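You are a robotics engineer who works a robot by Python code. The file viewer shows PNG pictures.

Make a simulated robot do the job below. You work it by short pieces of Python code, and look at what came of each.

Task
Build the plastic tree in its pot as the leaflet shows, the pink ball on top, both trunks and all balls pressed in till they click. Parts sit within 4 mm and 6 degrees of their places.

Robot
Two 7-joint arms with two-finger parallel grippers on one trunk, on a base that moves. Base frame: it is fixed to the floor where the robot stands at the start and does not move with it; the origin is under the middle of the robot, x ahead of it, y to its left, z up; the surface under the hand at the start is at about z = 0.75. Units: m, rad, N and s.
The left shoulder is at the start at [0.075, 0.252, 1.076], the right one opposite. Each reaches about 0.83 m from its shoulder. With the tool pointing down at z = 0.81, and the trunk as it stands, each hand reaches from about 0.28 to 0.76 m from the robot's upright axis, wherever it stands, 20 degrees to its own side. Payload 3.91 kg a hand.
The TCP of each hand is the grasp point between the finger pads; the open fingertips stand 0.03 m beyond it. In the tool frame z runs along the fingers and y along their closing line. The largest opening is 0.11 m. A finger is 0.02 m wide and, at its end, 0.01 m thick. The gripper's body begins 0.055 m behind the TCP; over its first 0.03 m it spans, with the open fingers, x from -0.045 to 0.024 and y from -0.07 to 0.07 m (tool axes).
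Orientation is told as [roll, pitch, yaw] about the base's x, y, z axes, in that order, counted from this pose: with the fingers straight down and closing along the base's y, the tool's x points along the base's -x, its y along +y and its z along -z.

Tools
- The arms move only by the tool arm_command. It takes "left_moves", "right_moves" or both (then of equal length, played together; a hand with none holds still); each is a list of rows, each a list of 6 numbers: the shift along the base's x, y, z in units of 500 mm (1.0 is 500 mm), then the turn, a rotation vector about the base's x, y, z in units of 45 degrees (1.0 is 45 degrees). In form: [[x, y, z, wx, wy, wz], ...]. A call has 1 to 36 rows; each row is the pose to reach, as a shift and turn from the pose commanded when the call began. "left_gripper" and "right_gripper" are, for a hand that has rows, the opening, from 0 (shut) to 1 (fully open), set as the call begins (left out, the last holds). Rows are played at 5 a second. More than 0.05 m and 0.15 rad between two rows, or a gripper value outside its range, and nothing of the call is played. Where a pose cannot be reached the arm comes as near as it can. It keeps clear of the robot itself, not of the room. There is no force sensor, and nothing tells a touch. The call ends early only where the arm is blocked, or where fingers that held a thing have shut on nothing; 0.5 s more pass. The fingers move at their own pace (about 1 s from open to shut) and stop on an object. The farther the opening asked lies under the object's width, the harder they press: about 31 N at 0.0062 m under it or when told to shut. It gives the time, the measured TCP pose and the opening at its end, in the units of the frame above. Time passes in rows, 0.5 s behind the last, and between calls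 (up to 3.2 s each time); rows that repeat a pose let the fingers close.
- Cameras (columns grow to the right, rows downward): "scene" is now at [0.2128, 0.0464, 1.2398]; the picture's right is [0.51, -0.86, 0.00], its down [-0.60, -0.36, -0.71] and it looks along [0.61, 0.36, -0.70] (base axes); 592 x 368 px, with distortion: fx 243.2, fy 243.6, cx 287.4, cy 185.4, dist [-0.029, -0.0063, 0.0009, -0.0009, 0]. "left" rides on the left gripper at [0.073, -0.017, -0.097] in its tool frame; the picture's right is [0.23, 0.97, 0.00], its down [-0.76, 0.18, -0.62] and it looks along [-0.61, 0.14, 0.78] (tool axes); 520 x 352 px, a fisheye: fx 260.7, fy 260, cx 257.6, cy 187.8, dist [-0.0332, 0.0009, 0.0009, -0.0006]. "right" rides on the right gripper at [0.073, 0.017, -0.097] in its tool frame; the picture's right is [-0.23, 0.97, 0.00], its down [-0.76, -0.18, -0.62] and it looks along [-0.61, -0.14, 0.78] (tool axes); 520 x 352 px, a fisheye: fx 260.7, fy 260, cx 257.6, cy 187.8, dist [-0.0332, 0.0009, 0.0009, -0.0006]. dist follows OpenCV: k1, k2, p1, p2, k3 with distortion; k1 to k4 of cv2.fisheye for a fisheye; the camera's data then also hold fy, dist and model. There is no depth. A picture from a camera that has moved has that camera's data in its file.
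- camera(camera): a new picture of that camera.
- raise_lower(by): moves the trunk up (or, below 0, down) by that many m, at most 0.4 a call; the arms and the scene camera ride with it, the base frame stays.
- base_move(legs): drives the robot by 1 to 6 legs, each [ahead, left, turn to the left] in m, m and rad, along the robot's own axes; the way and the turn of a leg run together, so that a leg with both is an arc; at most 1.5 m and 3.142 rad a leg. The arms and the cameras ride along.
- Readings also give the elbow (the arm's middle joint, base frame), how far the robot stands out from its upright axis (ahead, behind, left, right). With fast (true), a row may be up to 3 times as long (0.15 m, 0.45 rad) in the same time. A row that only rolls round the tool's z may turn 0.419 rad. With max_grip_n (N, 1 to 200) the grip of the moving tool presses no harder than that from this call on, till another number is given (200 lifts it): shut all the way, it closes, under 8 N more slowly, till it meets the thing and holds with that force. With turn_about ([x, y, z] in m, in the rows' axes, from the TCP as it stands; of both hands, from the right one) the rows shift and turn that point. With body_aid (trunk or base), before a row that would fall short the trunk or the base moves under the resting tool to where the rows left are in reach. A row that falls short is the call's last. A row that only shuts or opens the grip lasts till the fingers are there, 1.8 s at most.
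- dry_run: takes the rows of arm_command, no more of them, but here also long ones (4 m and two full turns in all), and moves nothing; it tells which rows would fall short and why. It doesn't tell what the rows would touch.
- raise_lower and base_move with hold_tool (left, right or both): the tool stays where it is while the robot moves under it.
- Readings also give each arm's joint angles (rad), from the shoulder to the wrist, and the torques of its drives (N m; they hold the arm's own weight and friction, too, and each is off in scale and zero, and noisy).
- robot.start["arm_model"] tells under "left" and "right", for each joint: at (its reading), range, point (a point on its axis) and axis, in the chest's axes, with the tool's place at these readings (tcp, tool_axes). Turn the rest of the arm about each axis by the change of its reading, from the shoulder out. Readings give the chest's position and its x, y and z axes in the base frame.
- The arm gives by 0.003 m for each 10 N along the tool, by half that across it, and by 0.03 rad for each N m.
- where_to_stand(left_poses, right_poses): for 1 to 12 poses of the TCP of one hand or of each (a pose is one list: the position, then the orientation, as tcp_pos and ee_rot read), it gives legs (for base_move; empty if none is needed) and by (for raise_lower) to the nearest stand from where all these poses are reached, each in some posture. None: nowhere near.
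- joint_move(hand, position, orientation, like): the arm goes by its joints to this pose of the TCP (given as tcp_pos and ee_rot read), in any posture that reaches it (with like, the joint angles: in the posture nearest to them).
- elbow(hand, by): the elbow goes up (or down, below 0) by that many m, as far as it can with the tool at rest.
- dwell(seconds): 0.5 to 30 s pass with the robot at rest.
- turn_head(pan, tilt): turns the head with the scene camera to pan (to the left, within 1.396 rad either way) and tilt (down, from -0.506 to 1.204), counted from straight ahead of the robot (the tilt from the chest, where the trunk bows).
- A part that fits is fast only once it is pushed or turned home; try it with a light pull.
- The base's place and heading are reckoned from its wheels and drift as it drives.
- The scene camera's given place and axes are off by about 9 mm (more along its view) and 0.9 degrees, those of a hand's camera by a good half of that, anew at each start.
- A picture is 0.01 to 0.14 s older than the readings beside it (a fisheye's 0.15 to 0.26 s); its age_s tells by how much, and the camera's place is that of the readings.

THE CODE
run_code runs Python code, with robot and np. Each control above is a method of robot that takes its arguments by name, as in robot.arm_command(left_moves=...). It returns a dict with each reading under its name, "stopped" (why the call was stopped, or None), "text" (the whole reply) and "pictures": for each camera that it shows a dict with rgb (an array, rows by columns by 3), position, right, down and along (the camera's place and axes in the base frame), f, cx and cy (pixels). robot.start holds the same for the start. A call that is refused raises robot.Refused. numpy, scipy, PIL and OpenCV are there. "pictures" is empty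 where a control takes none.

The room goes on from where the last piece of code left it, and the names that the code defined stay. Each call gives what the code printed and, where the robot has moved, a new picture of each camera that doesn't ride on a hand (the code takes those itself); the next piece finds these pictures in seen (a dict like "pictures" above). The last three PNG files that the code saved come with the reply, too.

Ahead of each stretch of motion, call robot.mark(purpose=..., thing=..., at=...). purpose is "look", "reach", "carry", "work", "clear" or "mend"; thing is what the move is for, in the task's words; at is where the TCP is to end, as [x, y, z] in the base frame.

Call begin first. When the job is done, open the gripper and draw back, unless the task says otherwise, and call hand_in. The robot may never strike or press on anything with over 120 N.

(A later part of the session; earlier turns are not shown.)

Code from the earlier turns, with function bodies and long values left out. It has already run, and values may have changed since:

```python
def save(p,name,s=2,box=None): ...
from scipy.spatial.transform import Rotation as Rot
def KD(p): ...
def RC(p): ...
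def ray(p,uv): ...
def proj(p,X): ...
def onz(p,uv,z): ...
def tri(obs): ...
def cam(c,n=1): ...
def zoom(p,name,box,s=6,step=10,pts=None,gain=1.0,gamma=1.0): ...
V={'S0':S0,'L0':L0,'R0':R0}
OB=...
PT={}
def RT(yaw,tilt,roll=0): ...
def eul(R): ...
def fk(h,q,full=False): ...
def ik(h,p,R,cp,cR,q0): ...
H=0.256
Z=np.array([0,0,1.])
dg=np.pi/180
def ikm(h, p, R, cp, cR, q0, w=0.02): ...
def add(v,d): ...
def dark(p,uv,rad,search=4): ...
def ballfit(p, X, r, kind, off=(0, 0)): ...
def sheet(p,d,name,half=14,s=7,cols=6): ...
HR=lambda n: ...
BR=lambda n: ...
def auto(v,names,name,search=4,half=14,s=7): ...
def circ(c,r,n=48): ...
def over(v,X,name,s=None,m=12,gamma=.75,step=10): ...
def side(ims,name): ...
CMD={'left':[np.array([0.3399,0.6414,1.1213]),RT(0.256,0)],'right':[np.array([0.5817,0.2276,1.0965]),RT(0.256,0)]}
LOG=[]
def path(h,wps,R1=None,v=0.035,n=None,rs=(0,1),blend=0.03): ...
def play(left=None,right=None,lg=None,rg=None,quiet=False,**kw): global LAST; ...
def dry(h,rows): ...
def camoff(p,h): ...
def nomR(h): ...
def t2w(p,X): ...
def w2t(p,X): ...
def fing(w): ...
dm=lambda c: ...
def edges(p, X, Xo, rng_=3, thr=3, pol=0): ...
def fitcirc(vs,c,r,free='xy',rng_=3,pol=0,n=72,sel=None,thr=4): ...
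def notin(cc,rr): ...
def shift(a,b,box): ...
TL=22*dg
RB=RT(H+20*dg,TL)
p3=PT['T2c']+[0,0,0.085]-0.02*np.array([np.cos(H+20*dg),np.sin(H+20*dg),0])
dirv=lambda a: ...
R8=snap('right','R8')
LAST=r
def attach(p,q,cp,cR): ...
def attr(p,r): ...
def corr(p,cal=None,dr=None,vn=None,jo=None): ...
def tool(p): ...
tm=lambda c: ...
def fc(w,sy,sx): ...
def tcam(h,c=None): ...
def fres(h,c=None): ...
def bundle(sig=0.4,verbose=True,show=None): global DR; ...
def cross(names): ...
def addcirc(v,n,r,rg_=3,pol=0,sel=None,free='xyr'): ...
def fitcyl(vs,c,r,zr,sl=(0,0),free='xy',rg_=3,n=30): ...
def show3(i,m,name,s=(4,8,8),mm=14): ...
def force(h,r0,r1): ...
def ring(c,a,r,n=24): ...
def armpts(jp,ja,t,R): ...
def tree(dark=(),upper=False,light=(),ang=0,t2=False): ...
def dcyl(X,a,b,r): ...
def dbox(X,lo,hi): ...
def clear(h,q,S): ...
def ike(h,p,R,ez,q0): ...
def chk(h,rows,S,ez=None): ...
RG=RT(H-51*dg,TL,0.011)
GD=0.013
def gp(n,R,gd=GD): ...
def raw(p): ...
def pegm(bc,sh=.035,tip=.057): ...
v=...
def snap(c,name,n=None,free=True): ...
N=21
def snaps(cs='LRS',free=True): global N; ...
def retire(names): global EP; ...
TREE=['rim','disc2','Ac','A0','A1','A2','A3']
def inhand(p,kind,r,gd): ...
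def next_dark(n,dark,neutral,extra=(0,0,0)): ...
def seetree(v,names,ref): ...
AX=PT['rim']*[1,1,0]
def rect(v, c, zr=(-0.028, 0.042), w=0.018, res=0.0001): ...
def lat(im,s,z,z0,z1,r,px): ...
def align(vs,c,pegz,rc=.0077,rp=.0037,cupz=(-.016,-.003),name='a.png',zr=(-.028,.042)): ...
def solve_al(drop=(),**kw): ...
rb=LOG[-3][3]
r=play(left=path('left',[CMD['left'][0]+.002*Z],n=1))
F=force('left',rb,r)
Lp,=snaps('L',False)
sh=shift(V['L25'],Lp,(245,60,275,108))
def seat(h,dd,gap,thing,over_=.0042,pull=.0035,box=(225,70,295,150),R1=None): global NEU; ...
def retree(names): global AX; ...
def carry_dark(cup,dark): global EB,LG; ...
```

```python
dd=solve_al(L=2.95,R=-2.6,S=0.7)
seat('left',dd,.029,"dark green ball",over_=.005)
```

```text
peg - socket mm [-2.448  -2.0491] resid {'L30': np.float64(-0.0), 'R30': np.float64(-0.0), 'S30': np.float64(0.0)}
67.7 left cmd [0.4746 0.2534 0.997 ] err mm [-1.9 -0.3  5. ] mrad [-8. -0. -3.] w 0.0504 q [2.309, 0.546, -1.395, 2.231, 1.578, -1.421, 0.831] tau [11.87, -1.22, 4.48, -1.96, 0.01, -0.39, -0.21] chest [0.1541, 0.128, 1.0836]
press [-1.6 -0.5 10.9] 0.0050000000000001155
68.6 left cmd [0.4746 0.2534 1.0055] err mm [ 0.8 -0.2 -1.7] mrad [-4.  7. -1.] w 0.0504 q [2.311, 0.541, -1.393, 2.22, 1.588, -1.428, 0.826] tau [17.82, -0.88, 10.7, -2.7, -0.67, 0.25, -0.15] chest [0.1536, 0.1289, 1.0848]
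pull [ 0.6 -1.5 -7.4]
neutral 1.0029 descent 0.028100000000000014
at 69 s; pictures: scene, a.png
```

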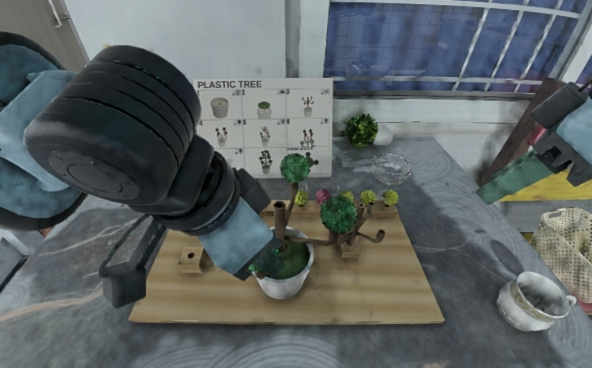

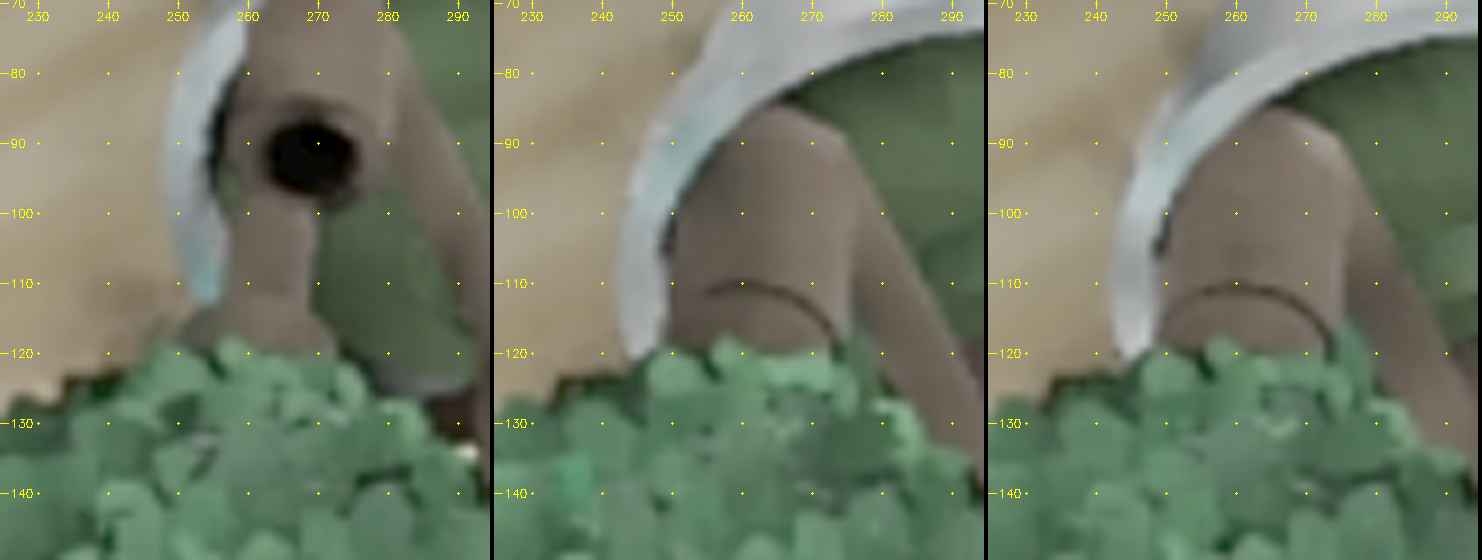

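```python
retire(TREE)
e=next_dark('D1',(3,0,2),1.0025,extra=(-.0005,.0012,-.0005))
retree(['Ac','A1'])
```

```text
69.4 left cmd [0.4746 0.2534 1.0025] err mm [ 0.6 -0.6  0.9] mrad [-2.  0. -1.] w 0.0663 q [2.311, 0.543, -1.395, 2.225, 1.581, -1.428, 0.827] tau [15.89, -1.04, 7.98, -2.03, -0.34, 0.21, 0.04] chest [0.1531, 0.1288, 1.0849]
clearance mm {'body': 58, 'flange': 108, 'j6': 161, 'fore': 149, 'elb': 251, 'cam': 108, 'fing': 1, 'ik': 0} elbow [0.322  0.6254 1.0193] [ 1.89  0.68 -1.37  1.21  1.52 -1.2  -0.4 ]
Traceback (most recent call last):
  File "code49", line 3, in <module>
    e=next_dark('D1',(3,0,2),1.0025,extra=(-.0005,.0012,-.0005))
  File "code41", line 31, in next_dark
    chk.w=.066;chk.load=None;b=chk('left',rows,tree(dark));assert min(v for k,v in b.items() if k not in('ik','fing'))>12 and b['fing']>1
                                                                  ^^^^^^^^^^^^^^^^^^^^^^^^^^^^^^^^^^^^^^^^^^^^^^^^^^^^^^^^^^^^^^^^^^^^^^^
AssertionError
at 69 s; pictures: scene
```

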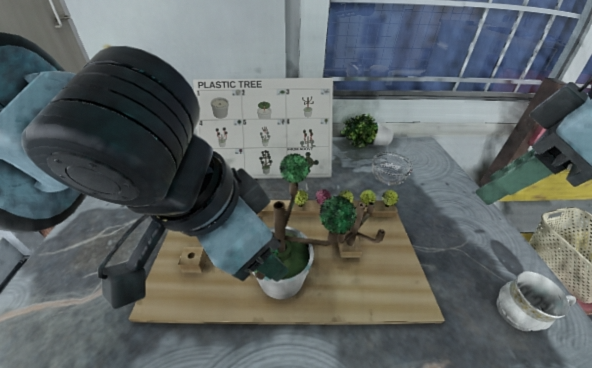

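```python
L,=snaps('L');print(inhand(L,'D',.0256,.0145))
c=CMD['left'][0].copy();g=PT['D1']+[-.0047,.0054,.0133]
rows=path('left',[c+.085*Z,g*[1,1,0]+1.05*Z,g],blend=.07,v=.033);print(rows[:4,:3]*.5)
b=chk('left',rows[3:],tree((3,0,2)));assert min(v for k,v in b.items() if k!='ik')>8
robot.mark(purpose="reach",thing="dark green ball",at=g.tolist())
play(left=rows)
L,R,S=snaps();e,c_=inhand(L,'D',.0256,.0145);print('ball in hand',e,c_)
zoom(L,'a.png',(120,0,460,260),3,20,np.vstack([ballfit.E,proj(corr(L),t2w(L,fing(.0655)))]),gamma=.8)
retree(['Ac','A1'])
```

```text
(array([ 0.003 , -0.0004,  0.0147]), array([254.682 , 166.2976]))
[[0.     0.     0.0064]
 [0.     0.     0.0216]
 [0.0001 0.0002 0.0454]
 [0.0098 0.0131 0.0718]]
clearance mm {'body': 118, 'flange': 168, 'j6': 201, 'fore': 192, 'elb': 267, 'cam': 154, 'fing': 37, 'ik': 0} elbow [0.3217 0.6244 1.0144] [ 1.87  0.67 -1.33  1.21  1.5  -1.22 -0.4 ]
73.7 left cmd [0.685  0.5354 0.8338] err mm [-0.7  0.5 -0.7] mrad [-2. -1. -4.] w 0.0663 q [1.902, 0.679, -1.395, 1.206, 1.541, -1.189, -0.407] tau [21.15, 0.06, 8.9, 0.57, 0.25, 0.4, -0.07] chest [0.1533, 0.1294, 1.0866]
ball in hand [0.0011 0.0027 0.0138] [259.6412 171.451 ]
Ac [278.7 206.5] [ 0.4 -0.2] r [0.0037 0.0058]
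A1 [229.8 208. ] [-0.1 -0.5] r [0.0021 0.0045]
T2a [380.9 231.8] [ 0.2 -0.2] r [0.0027 0.0043]
Y4 [389.2 198.1] [0.1 0. ] r 0.0201 72
S34 rim [0.5645 0.246  0.8602 0.0609] (54, 0.25)
T2a [268.8  92.3] [0.7 0.3] r [0.0023 0.003 ]
T2d [314.8 108.8] [0.2 0.2] r [0.0023 0.0046]
Y4 [182.  124.4] [ 0.4 -0.1] r 0.02 72
PK [268.5 145.4] [0.4 0.5] r 0.0201 72
R34 rim [0.5646 0.2469 0.8602 0.0611] (55, 0.2)
scene [ 0.0083 -0.0012 -0.0055  0.007   0.0191  0.0182] 0.0
left [ 0.0013 -0.0017 -0.0015  0.0053  0.0045 -0.0057] [-0.3 -0.5  1.   1.5  4.5  4.9  2.1]
right [ 0.      0.0002  0.0003  0.0087 -0.0021  0.0004] [-3.7  2.5  0.4 -2.6 -0.2  2.6 -1.6]
S28 [-0.   0.  -0.   0.   0.3  0.3]
R34 [-0.4 -0.1 -0.1  0.3 -0.3 -0.4]
S34 [-0.1  0.1  0.  -0.  -0.1  0.1]
rim [0.5647 0.2462 0.8599] S34(-0.0,-0.0) R34(0.0,-0.0)
Ac [0.5635 0.2456 0.9812]
A1 [0.5667 0.3335 0.951 ]
at 74 s; pictures: scene, a.png, b.png
```

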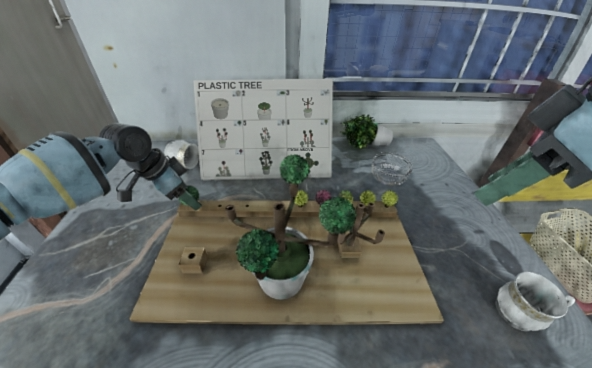

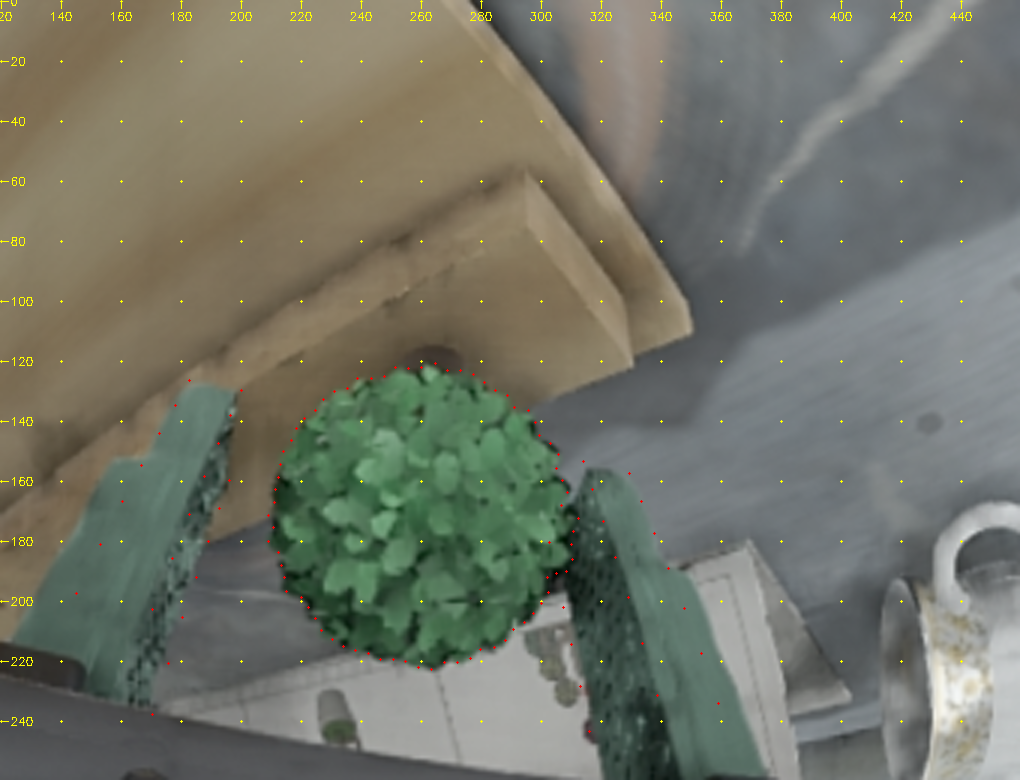

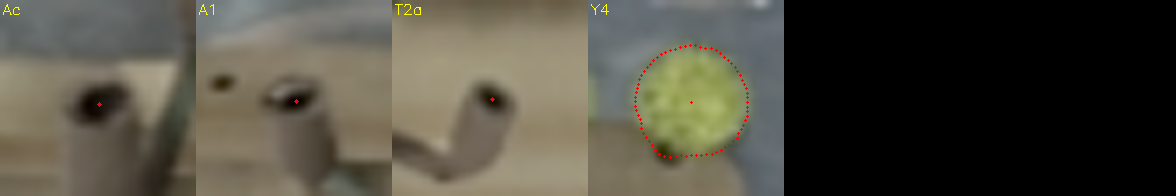

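```python
play(left=path('left',[CMD['left'][0]+RG[:,1]*.0028],n=1))
dd=carry_dark('A1',(3,0,2))
```

```text
74.2 left cmd [0.6867 0.5377 0.8338] err mm [-2.  -1.2 -0.5] mrad [-2. -1. -4.] w 0.0663 q [1.902, 0.674, -1.393, 1.194, 1.545, -1.19, -0.415] tau [21.75, 0.14, 8.85, 0.73, 0.26, 0.26, -0.01] chest [0.1534, 0.1294, 1.0866]
75.3 left cmd [0.6867 0.5377 0.8338] err mm [-1.9 -1.2 -0.3] mrad [-2. -1. -4.] w 0.0505 q [1.902, 0.674, -1.393, 1.192, 1.545, -1.19, -0.415] tau [21.33, 0.01, 8.65, 0.81, 0.23, 0.34, -0.01] chest [0.1534, 0.1294, 1.0866]
in hand [ 0.002  -0.0001  0.0134]
clearance mm {'body': 113, 'flange': 169, 'j6': 205, 'fore': 195, 'elb': 269, 'cam': 158, 'fing': 66, 'load': 35, 'ik': 0} elbow [0.3416 0.6111 1.1129] [ 2.21  0.61 -1.19  1.87  1.61 -1.61  0.4 ]
79.2 left cmd [0.5625 0.338  1.031 ] err mm [ 1.8 -1.1 -0.4] mrad [-2. -1. -4.] w 0.0505 q [2.274, 0.646, -1.351, 1.902, 1.639, -1.471, 0.394] tau [17.13, -1.26, 9.19, -1.82, -0.14, 0.32, -0.05] chest [0.1542, 0.1302, 1.0852]
L36 n [-0.4626 -0.8866] cup -1.7 r 7.7 (23,30) peg 1.7 r 3.5 (7,52) diff 3.4 mm
R36 n [ 0.9906 -0.1371] cup 0.8 r 7.4 (37,12) peg 0.5 r 3.2 (92,81) diff -0.3 mm
S36 n [ 0.5571 -0.8304] cup 0.3 r 7.2 (16,29) peg 3.3 r 3.7 (67,28) diff 3.0 mm
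peg - socket mm [-0.519  -3.6254] resid {'L36': np.float64(0.1), 'R36': np.float64(0.3), 'S36': np.float64(-0.3)}
at 79 s; pictures: scene, a.png
```

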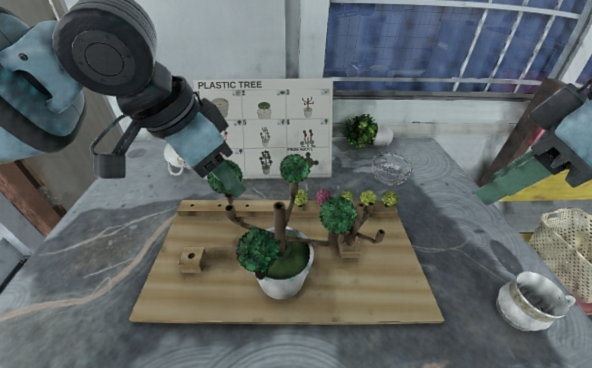

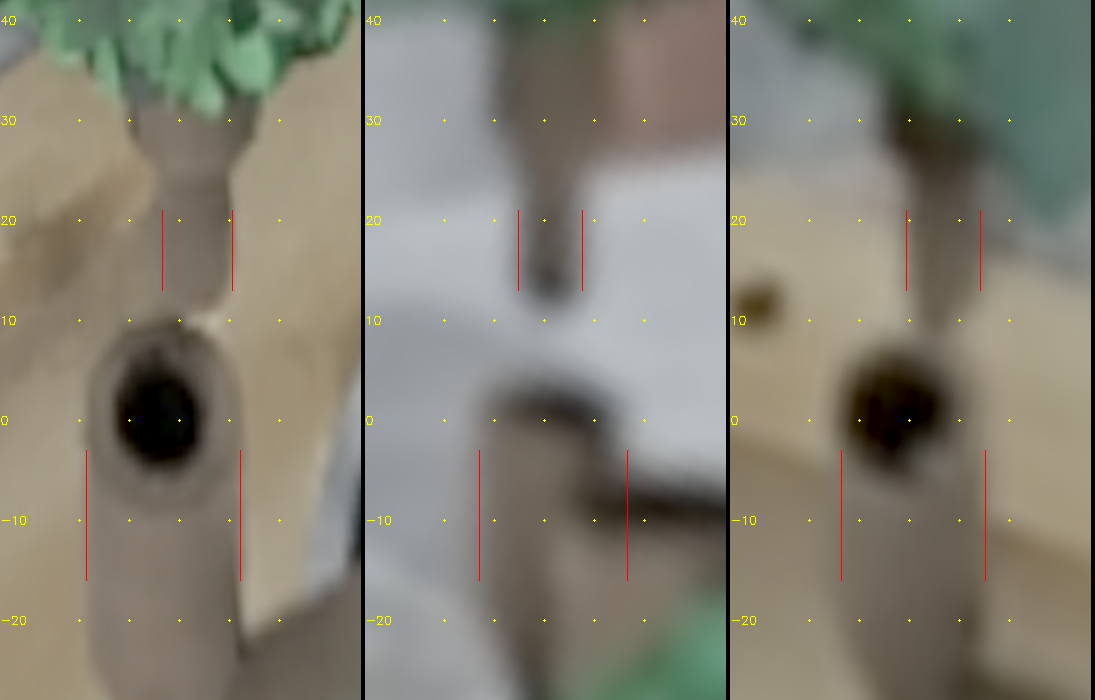

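```python
dd=solve_al(L=3.1,R=0.0,S=3.1)
seat('left',dd,.029,"dark green ball",over_=.005)
```

```text
peg - socket mm [-0.1673 -3.4766] resid {'L36': np.float64(0.1), 'R36': np.float64(0.3), 'S36': np.float64(-0.3)}
81.3 left cmd [0.5627 0.3415 0.997 ] err mm [-0.7  0.5  5.1] mrad [-6. -6. -4.] w 0.0505 q [2.215, 0.677, -1.368, 1.946, 1.578, -1.428, 0.396] tau [12.4, -0.53, 5.23, -0.42, 0.21, -0.38, 0.0] chest [0.1532, 0.1277, 1.0861]
press [ 0.9  0.1 10.2] 0.0051000000000001044
82.0 left cmd [0.5627 0.3415 1.0056] err mm [-0.2 -0.1 -2.6] mrad [ 5. -1. -4.] w 0.0505 q [2.22, 0.668, -1.368, 1.943, 1.58, -1.442, 0.398] tau [20.53, -0.36, 11.53, -2.55, -0.35, 0.59, 0.13] chest [0.1531, 0.1301, 1.0843]
pull [ 0.3 -1.2 -7. ]
neutral 1.0025499999999998 descent 0.028450000000000086
at 82 s; pictures: scene, a.png
```

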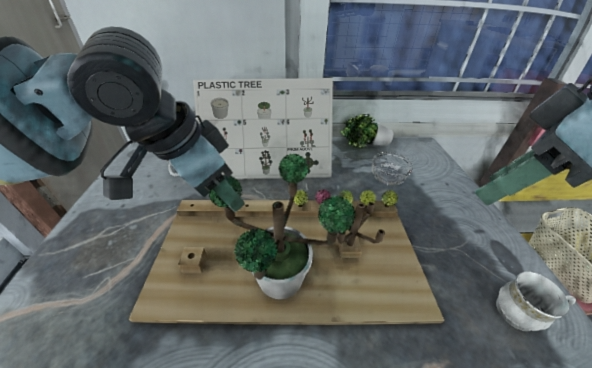

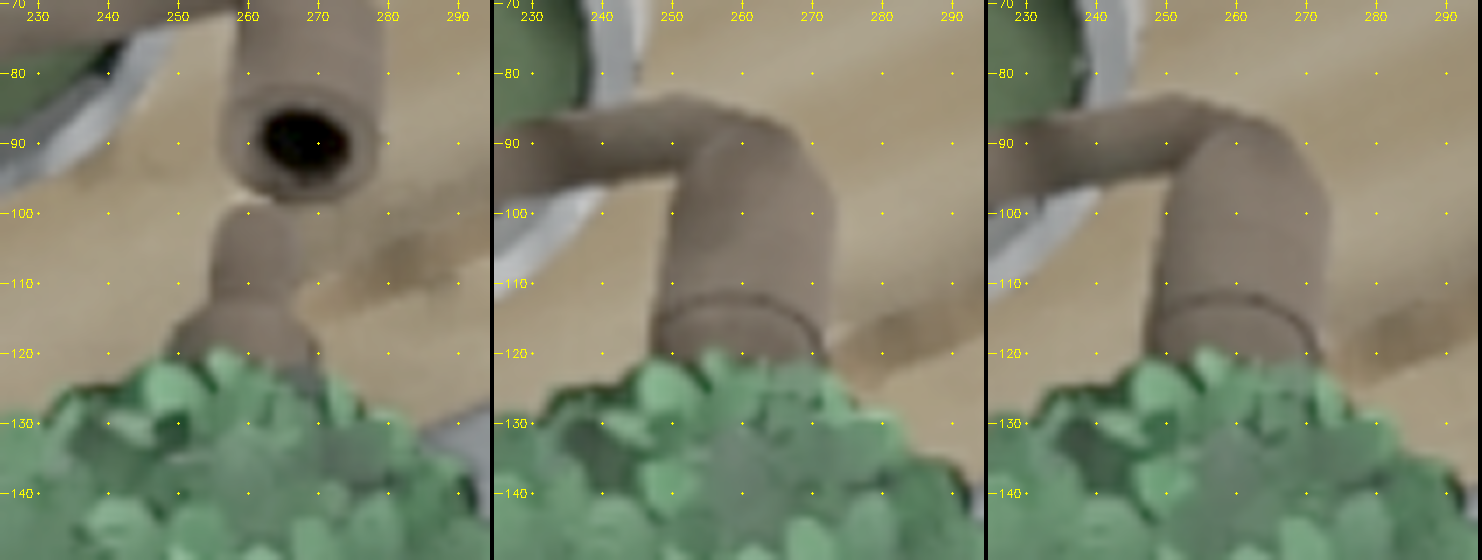

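```python
def tree(dark=(),upper=False,light=(),ang=-.018,t2=False):
    S=[]
    for k in range(4):
        d=dirv(ang+k*np.pi/2)
        S+=[[*(AX+.0877*d+z*Z),.008] for z in(.925,.935,.945)]+[[*(AX+.05*d+.912*Z),.006]]
        if k in dark:S.append([*(AX+.0877*d+.987*Z),.026])
        if upper:S+=[[*(AX+.054*d+z*Z),.008] for z in(1.045,1.055,1.066)]
        if k in light:S.append([*(AX+.054*d+1.102*Z),.021])
    S+=[[*(AX+z*Z),.01] for z in np.arange(1.10 if upper else .974,.88,-.015)]
    S+=[[*X,.006] for X in circ(AX+.856*Z,.056,24)]
    return np.array(S)
ALL=(0,1,2,3)
retire(TREE)
c=CMD['left'][0].copy();c[2]=1.0023
pl=AX+.215*dirv(130*dg)+1.16*Z
robot.mark(purpose="clear",thing="dark green ball",at=pl.tolist())
play(left=path('left',[c],n=1),lg=.11)
print(cross(['T2a','T2b','T2d','T2e']),PT['T2c'],tool(R8)[0]-p3,eul(tool(R8)[1])-eul(RB),tool(V['R34'])[0]-CMD['right'][0],eul(tool(V['R34'])[1])-eul(CMD['right'][1]))
YR=H+14*dg;RR=RT(YR,TL,.003)
g2=PT['T2c']-.016*Z-(tool(R8)[0]-p3)
rl=path('left',[c+.08*Z,pl],RT(-58*dg,38*dg),blend=.06,rs=(.25,1),n=10)
rr=path('right',[g2+.11*Z,g2],RR,blend=.06,rs=(0,.7),n=11)
dry('left',rl);dry('right',rr)
chk.load=None;chk.w=.11;b1=chk('left',rl,tree(ALL));chk.w=.036;b2=chk('right',rr,tree(ALL))
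assert min(list(b1.values())[:-1]+list(b2.values())[:-1])>12
robot.mark(purpose="reach",thing="upper trunk",at=g2.tolist())
play(left=rl,right=rr)
L,R,S=snaps();print(N)
zoom(L,'b.png',(0,0,520,352),3,50)
tm2=lambda c:np.vstack([circ(c-z*Z,.008,16) for z in (0,.04,.08,.125)])
zoom(R,'a.png',(120,0,460,260),4,20,proj(corr(R),np.vstack([tm2(PT['T2c']),t2w(R,fing(.036))]+[PT['T2'+k] for k in 'abde'])),gamma=.8)
```

```text
82.8 left cmd [0.5627 0.3415 1.0023] err mm [-0.1  0.3  0.9] mrad [-1.  1.  3.] w 0.1098 q [2.217, 0.67, -1.367, 1.941, 1.581, -1.438, 0.403] tau [16.9, -0.52, 9.39, -1.07, -0.04, 0.35, 0.04] chest [0.1527, 0.1303, 1.0845]
(array([0.6745, 0.1137, 0.8741]), array([0.054 , 0.0544, 0.0536, 0.0536]), np.float64(-30.50008798660193)) [0.6737 0.1135 0.9098] [-0.0013 -0.0026 -0.001 ] [-0.0019  0.0066 -0.0043] [-0.0003 -0.0031  0.0004] [ 0.0008  0.0016 -0.0056]
every row is in reach
every row is in reach
clearance mm {'body': 53, 'flange': 103, 'j6': 156, 'fore': 143, 'elb': 245, 'cam': 105, 'fing': 24, 'ik': 0} elbow [0.2004 0.6939 1.1238] [ 2.29  1.08 -0.95  2.09  2.14 -1.51 -0.05]
clearance mm {'body': 11, 'flange': 35, 'j6': 48, 'fore': 111, 'elb': 240, 'cam': 33, 'fing': 51, 'ik': 0} elbow [ 0.5495 -0.2208  1.0706] [ 2.1   0.68 -1.56  1.89 -1.91  1.36 -2.15]
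Traceback (most recent call last):
  File "code53", line 26, in <module>
    assert min(list(b1.values())[:-1]+list(b2.values())[:-1])>12
           ^^^^^^^^^^^^^^^^^^^^^^^^^^^^^^^^^^^^^^^^^^^^^^^^^^^^^
AssertionError
at 83 s; pictures: scene
```

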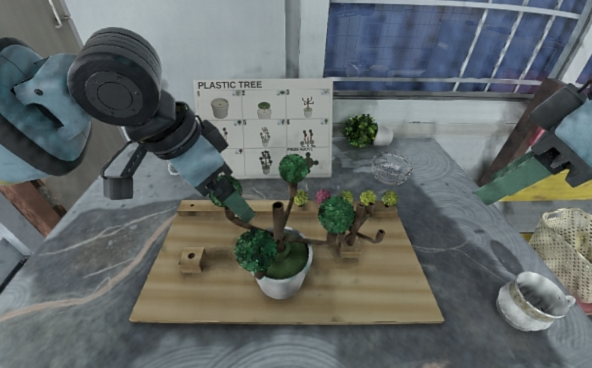

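```python
for y in (0,7,14):
    for tl_ in (22,14,8):
        q,e=ike('right',g2,RT(H+y*dg,tl_*dg),1.07,np.array([2.1,.68,-1.56,1.89,-1.91,1.36,-2.15]))
        q2,e2=ike('right',AX+1.15*Z,RT(H+(y+29.5)*dg,tl_*dg),1.22,q)
        print(y,tl_,clear('right',q,tree(ALL))[0],np.round(q2,2),round(e2,4))
```

```text
0 22 {'body': 11, 'flange': 26, 'j6': 36, 'fore': 96, 'elb': 226, 'cam': 10} [ 2.55  0.26 -1.33  1.62 -1.43  1.65 -2.24] 0.0
0 14 {'body': 24, 'flange': 37, 'j6': 49, 'fore': 89, 'elb': 214, 'cam': 3} [ 2.54  0.2  -1.32  1.5  -1.35  1.76 -2.29] 0.0
0 8 {'body': 34, 'flange': 45, 'j6': 60, 'fore': 85, 'elb': 205, 'cam': 2} [ 2.54  0.16 -1.33  1.4  -1.3   1.83 -2.33] 0.0
7 22 {'body': 9, 'flange': 30, 'j6': 42, 'fore': 103, 'elb': 233, 'cam': 23} [ 2.55  0.28 -1.33  1.62 -1.4   1.61 -2.37] 0.0
7 14 {'body': 19, 'flange': 39, 'j6': 52, 'fore': 94, 'elb': 219, 'cam': 16} [ 2.54  0.22 -1.33  1.49 -1.33  1.73 -2.42] 0.0
7 8 {'body': 29, 'flange': 46, 'j6': 62, 'fore': 88, 'elb': 207, 'cam': 14} [ 2.54  0.16 -1.33  1.4  -1.28  1.82 -2.45] 0.0
14 22 {'body': 10, 'flange': 35, 'j6': 48, 'fore': 110, 'elb': 240, 'cam': 36} [ 2.55  0.3  -1.34  1.62 -1.36  1.58 -2.5 ] 0.0
14 14 {'body': 18, 'flange': 42, 'j6': 56, 'fore': 98, 'elb': 223, 'cam': 29} [ 2.55  0.23 -1.33  1.49 -1.3   1.71 -2.55] 0.0
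14 8 {'body': 25, 'flange': 48, 'j6': 64, 'fore': 90, 'elb': 210, 'cam': 26} [ 2.54  0.17 -1.33  1.39 -1.27  1.81 -2.58] 0.0
at 83 s; pictures: none, as the robot has not moved
```

```python
RR=RT(YR,10*dg,.003)
rr=path('right',[g2+.11*Z,g2],RR,blend=.06,rs=(0,.7),n=11)
dry('right',rr);chk.w=.036;b2=chk('right',rr,tree(ALL));assert min(list(b2.values())[:-1])>15
robot.mark(purpose="reach",thing="upper trunk",at=g2.tolist())
play(left=rl,right=rr)
L,R,S=snaps();print(N)
zoom(L,'b.png',(0,0,520,352),3,50)
tm2=lambda c:np.vstack([circ(c-z*Z,.008,16) for z in (0,.04,.08,.125)])
zoom(R,'a.png',(120,0,460,260),4,20,proj(corr(R),np.vstack([tm2(PT['T2c']),t2w(R,fing(.036))]+[PT['T2'+k] for k in 'abde'])),gamma=.8)
```

```text
every row is in reach
clearance mm {'body': 23, 'flange': 46, 'j6': 62, 'fore': 95, 'elb': 217, 'cam': 27, 'fing': 57, 'ik': 0} elbow [ 0.5572 -0.1959  1.0772] [ 2.12  0.6  -1.56  1.72 -1.7   1.47 -2.26]
85.4 left cmd [0.4265 0.4109 1.16  ] err mm [-1.4  0.7 -0.1] mrad [-2.  3.  4.] w 0.1098 q [2.281, 1.086, -0.942, 2.094, 2.14, -1.51, -0.052] tau [11.52, -1.91, 6.59, -2.91, 0.03, 0.65, 0.05] chest [0.1507, 0.1289, 1.0879]
85.4 right cmd [0.675  0.116  0.8948] err mm [ 1.4 -0.1  1.1] mrad [ 2. -2.  1.] w 0.036 q [2.135, 0.604, -1.578, 1.716, -1.689, 1.454, -2.271] tau [17.55, 1.94, 7.78, -1.16, -0.3, -0.48, 0.31] chest [0.1507, 0.1289, 1.0879]
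39
at 85 s; pictures: scene, b.png, a.png
```

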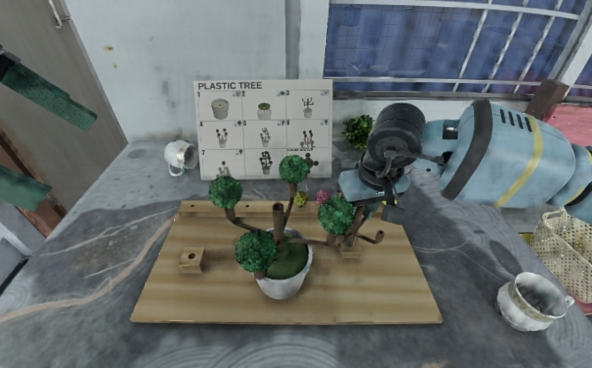

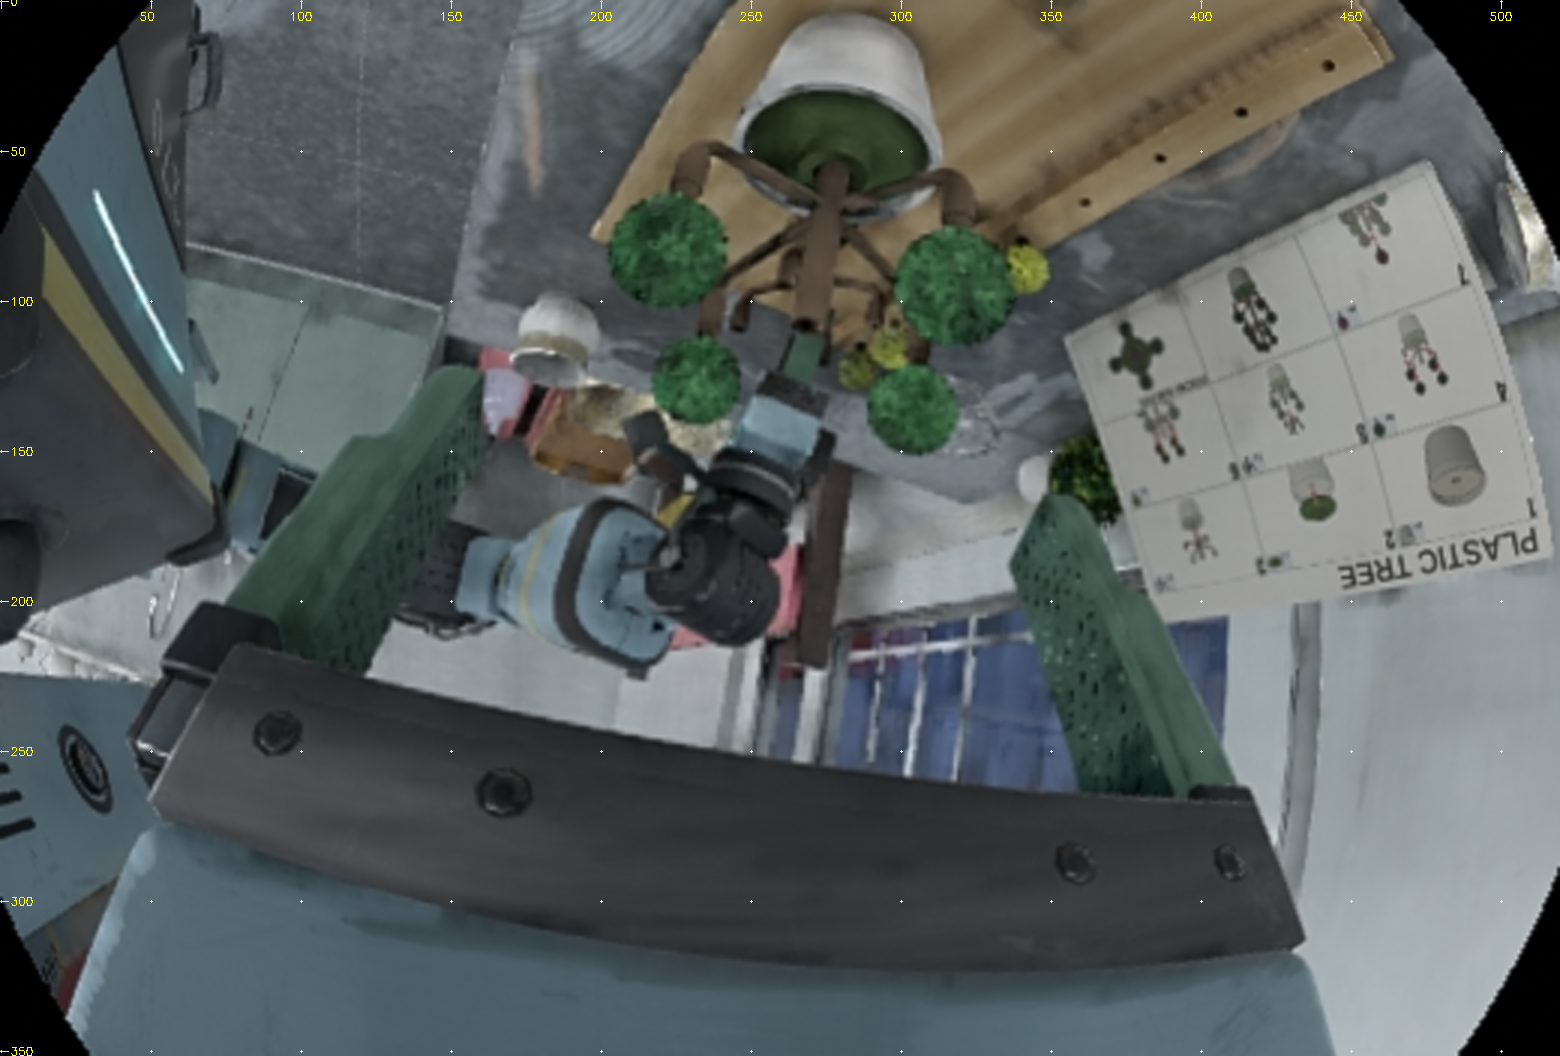

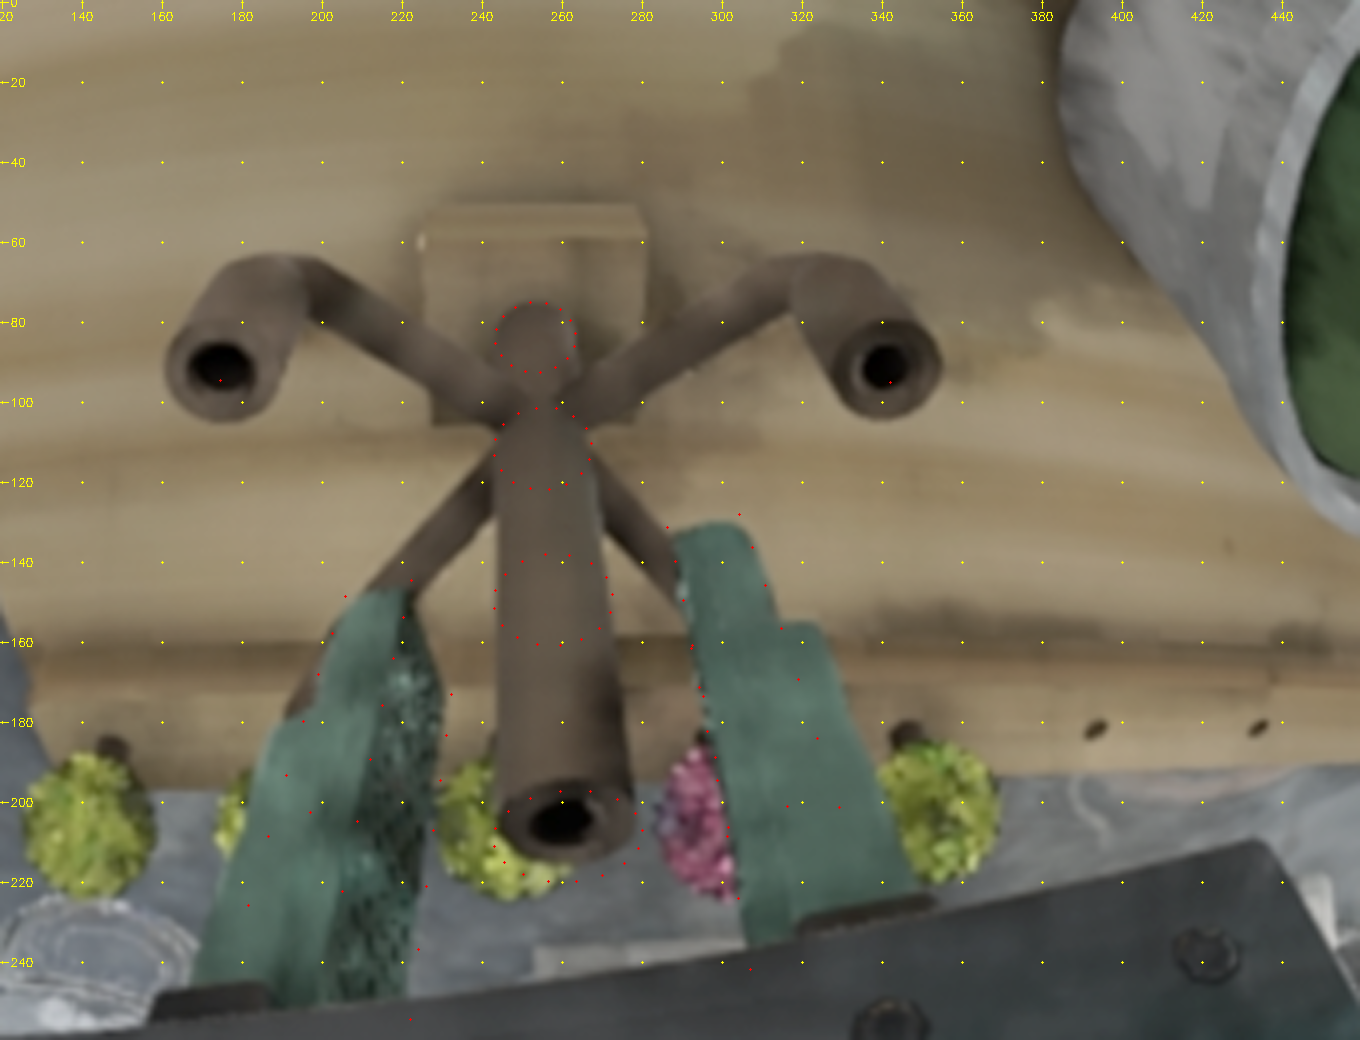

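```python
for k in range(4):PT['Da%d'%k]=AX+.0877*dirv(-.018+k*np.pi/2)+.987*Z
DA=['Da%d'%k for k in range(4)]
add('S39',auto('S39',DA+['Ac','T2a'],'a.png',2,26,4));addcirc('S39','rim',.061,1.8)
add('L39',auto('L39',DA+['Ac'],'b.png',3,26,4));addcirc('L39','rim',.061,2.5);add('L39',{'B1':(197,79.5)})
add('R39',{'T2c':(260.3,204.5),'T2a':(174.7,91.0),'T2d':(340.8,91.2)});add('R39',auto('R39',['Y4','Y1'],None))
bundle(show=DA+['Ac','rim','T2c','T2a','T2d','Y1','Y2','Y3','Y4','PK'])
print(cross(DA),cross(['T2a','T2b','T2d','T2e']))
R39=V['R39'];e=w2t(R39,PT['T2c']-.016*Z);print(e,eul(tool(R39)[1]),tool(R39)[0]-CMD['right'][0])
```

```text
Da0 [293. 169.] [-0.2 -0.8] r 0.0252 72
Da1 [224.9 191.9] [-1.1 -1. ] r 0.0254 72
Da2 [255.9 250.5] [-1.6 -0.9] r 0.0262 69
Da3 [335.5 215. ] [-0.7 -0.4] r 0.0262 72
Ac [277.1 206.7] [-1.5 -0.2] r [0.0053 0.0071]
T2a [380.6 232.1] [ 0.  -0.1] r [0.0027 0.0035]
S39 rim [0.5636 0.2465 0.8599 0.0597] (50, 0.29)
Da0 [303.8 135.6] [0.5 0.8] r 0.0253 72
Da1 [317.8  95. ] [1.4 1.7] r 0.0261 72
Da2 [222.2  83.5] [1.  1.4] r 0.0259 72
Da3 [231.9 126.5] [0.4 1.1] r 0.0251 72
Ac [267.7 108.1] [0.3 0.7] r [0.0034 0.0056]
L39 rim [0.5633 0.245  0.8599 0.0576] (54, 0.36)
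Y4 [141.6 206.7] [-0.9 -0.6] r 0.0188 72
Y1 [352.1 202.5] [-1.2 -1.3] r 0.0196 56
scene [ 0.0082 -0.0013 -0.0058  0.0064  0.0193  0.0183] 0.0
left [ 0.0013 -0.0015 -0.0017  0.0061  0.0039 -0.0062] [-0.4 -1.2  1.8  2.   4.2  3.4  2.4]
right [ 0.0001  0.0005  0.0004  0.0103 -0.0025  0.0006] [-2.7  2.7  0.7 -1.7  0.8  2.5 -1.1]
L39 [-0.  -0.5 -0.5  1.1 -0.4  0.7]
R39 [ 0.2  1.3 -0.1  0.7  0.9  0.3]
S39 [-0.   0.2  0.1 -0.6 -0.1 -0. ]
T2c [0.6733 0.1133 0.9099] S0(0.3,0.3) R0(0.3,0.7) S1(0.1,0.1) S2(0.1,0.1) R2(0.3,-0.3) R8(0.0,-0.5) R39(0.1,0.5)
T2a [0.6462 0.0673 0.8751] R24(0.0,-0.2) S28(-0.2,0.1) R28(-0.1,-0.1) S34(-0.1,0.1) R34(-0.2,-0.1) S39(0.0,-0.2) R39(-0.6,0.3)
T2d [0.6278 0.141  0.8741] S11(-0.0,-0.0) R15(0.3,-0.1) R18(0.2,-0.0) R22(0.1,0.1) R28(0.2,-0.0) R34(0.2,0.1) R39(0.0,0.3)
Y1 [0.7644 0.2501 0.812 ] S11(0.0,0.2) S15(-0.1,-0.2) L12(0.1,0.4) L13(-0.3,-0.0) L14(-0.2,-0.0) L24(0.3,-0.1) R39(0.3,-0.1)
Y2 [0.7936 0.1389 0.8118] S0(0.0,-0.2) R0(-0.5,0.0) R2(0.2,-0.0) L8(-0.1,0.1) R8(0.2,-0.2)
Y3 [0.8076 0.0826 0.8121] S0(0.1,-0.3) R0(0.0,-0.3) R8(0.0,0.3) R11(-0.1,-0.3)
Y4 [0.8219 0.0265 0.8119] R22(-0.0,0.0) R24(0.0,0.3) S28(0.3,-0.1) R28(-0.0,0.1) S34(0.1,-0.1) R34(0.0,0.2) R39(0.1,-0.5)
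PK [0.7784 0.1948 0.8136] L18(-0.0,-0.1) R18(-0.3,-0.0) R22(-0.0,0.2) L24(-0.3,-0.1) R24(-0.2,0.1) R28(-0.1,0.1) R34(-0.1,-0.2)
Da0 [0.6525 0.2452 0.9871] S39(-0.0,0.3) L39(0.1,0.3)
Da1 [0.5663 0.3358 0.9882] S39(0.0,-0.2) L39(-0.1,-0.2)
Da2 [0.4767 0.2498 0.988 ] S39(0.0,-0.2) L39(-0.1,-0.2)
Da3 [0.5626 0.1596 0.9874] S39(-0.0,0.0) L39(0.0,0.0)
Ac [0.5617 0.2476 0.982 ] S39(-0.0,0.0) L39(0.0,0.0)
rim [0.5619 0.2464 0.8597] S39(-0.1,0.4) L39(0.2,0.4)
(array([0.5645, 0.2476, 0.9877]), array([0.088 , 0.0882, 0.0878, 0.088 ]), np.float64(-1.3630390647712483)) (array([0.6739, 0.1136, 0.8745]), array([0.0539, 0.0544, 0.0536, 0.0535]), np.float64(-30.51975161391997))
[0.0024 0.0009 0.0021] [ 0.0049 -0.1712  0.4989] [ 0.0005 -0.0026  0.0015]
at 85 s; pictures: a.png, b.png
```

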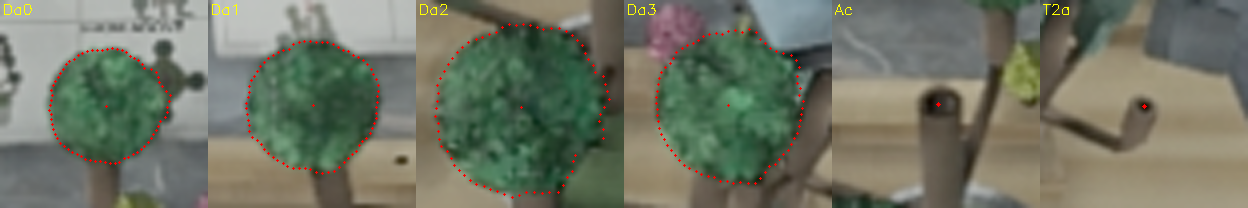

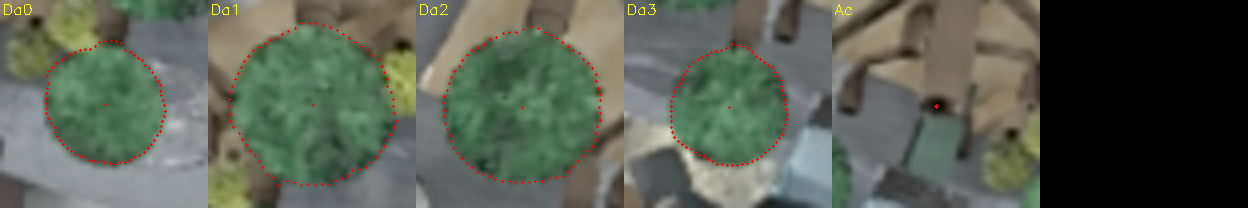

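```python
OB.pop('rim');AX=np.array([.5641,.2476,0]);PT['rim']=AX+.86*Z
play(right=np.zeros((1,6)),rg=0,max_grip_n=200)
Rg,=snaps('R');o=auto(Rg['name'],['T2c','T2a','T2d','Y4'],'c.png',5);add(Rg['name'],o);bundle(verbose=False)
assert LAST['right_width']>.012
tg_,Rg_=tool(Rg);T2tool={k:w2t(Rg,PT['T2'+k]) for k in 'cabde'}
RR2=RT(YR+29.1*dg,10*dg,.003)
c=CMD['right'][0];ax_off=RR2@w2t(Rg,np.r_[.6736,.1135,tg_[2]])
hv=AX+1.128*Z-ax_off*[1,1,0]+[.0005,.0025,0]
robot.mark(purpose="carry",thing="upper trunk",at=(hv-.037*Z).tolist())
rows=path('right',[c*[1,1,0]+1.15*Z,hv*[1,1,0]+1.15*Z,hv],RR2,blend=.06,rs=(.2,.9),v=.028)
chk.w=.016;chk.load=[np.r_[w2t(Rg,PT['T2'+k]-z*Z),.008] for k in 'abde' for z in(.005,.025)]+[np.r_[w2t(Rg,PT['T2c']-z*Z),.007] for z in(.1,.12,.143)]
dry('right',rows);b=chk('right',rows,tree(ALL));assert min(list(b.values())[:-1])>5
play(right=rows)
L,R,S=snaps();print(N)
dd=align([p['name'] for p in(L,R,S)],AX+.9812*Z,(.04,.052),rc=.009,rp=.008,cupz=(-.025,-.008),zr=(-.035,.075))
zoom(R,'b.png',(120,0,460,260),4,20,proj(corr(R),np.vstack([t2w(R,np.array(list(T2tool.values()))),circ(AX+.9812*Z,.009,16)])),gamma=.8)
```

```text
86.2 right cmd [0.675  0.116  0.8948] err mm [ 1.3 -0.1  0.8] mrad [ 2. -2.  3.] w 0.0146 q [2.133, 0.604, -1.578, 1.716, -1.689, 1.452, -2.271] tau [18.49, 1.79, 8.31, -1.11, -0.15, -0.39, 0.34] chest [0.1506, 0.1289, 1.0879]
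T2c [258.1 208.2] [-3.1  0.1] r [0.0024 0.0042]
T2a [173.   92.8] [-1.4 -0.9] r [0.0029 0.0032]
T2d [339.9  92.5] [-2.  -1.5] r [0.0028 0.0034]
Y4 [141.4 207.1] [-0.6 -0.1] r 0.0189 72
every row is in reach
clearance mm {'body': 25, 'flange': 48, 'j6': 67, 'fore': 98, 'elb': 204, 'cam': 28, 'fing': 65, 'load': 8, 'ik': 0} elbow [ 0.5395 -0.0652  1.2043] [ 2.49  0.19 -1.32  1.46 -1.32  1.76 -2.54]
89.8 right cmd [0.5654 0.2511 1.128 ] err mm [ 2.1 -0.1  1.9] mrad [-3. -2. -3.] w 0.0146 q [2.501, 0.19, -1.335, 1.456, -1.316, 1.758, -2.545] tau [16.9, 3.99, 6.65, -3.83, -0.23, -0.55, 0.31] chest [0.1534, 0.1276, 1.0867]
41
L41 n [-0.7642 -0.645 ] cup -0.3 r 9.2 (35,32) peg -0.3 r 7.5 (48,41) diff 0.0 mm
R41 n [ 0.7335 -0.6797] cup -1.8 r 9.2 (18,7) peg 0.8 r 7.5 (24,45) diff 2.6 mm
S41 n [ 0.3128 -0.9498] cup -0.1 r 8.5 (39,22) peg 2.8 r 7.5 (5,25) diff 2.9 mm
peg - socket mm [ 1.6787 -2.1988] resid {'L41': np.float64(0.1), 'R41': np.float64(0.1), 'S41': np.float64(-0.3)}
at 90 s; pictures: scene, c.png, a.png, b.png
```

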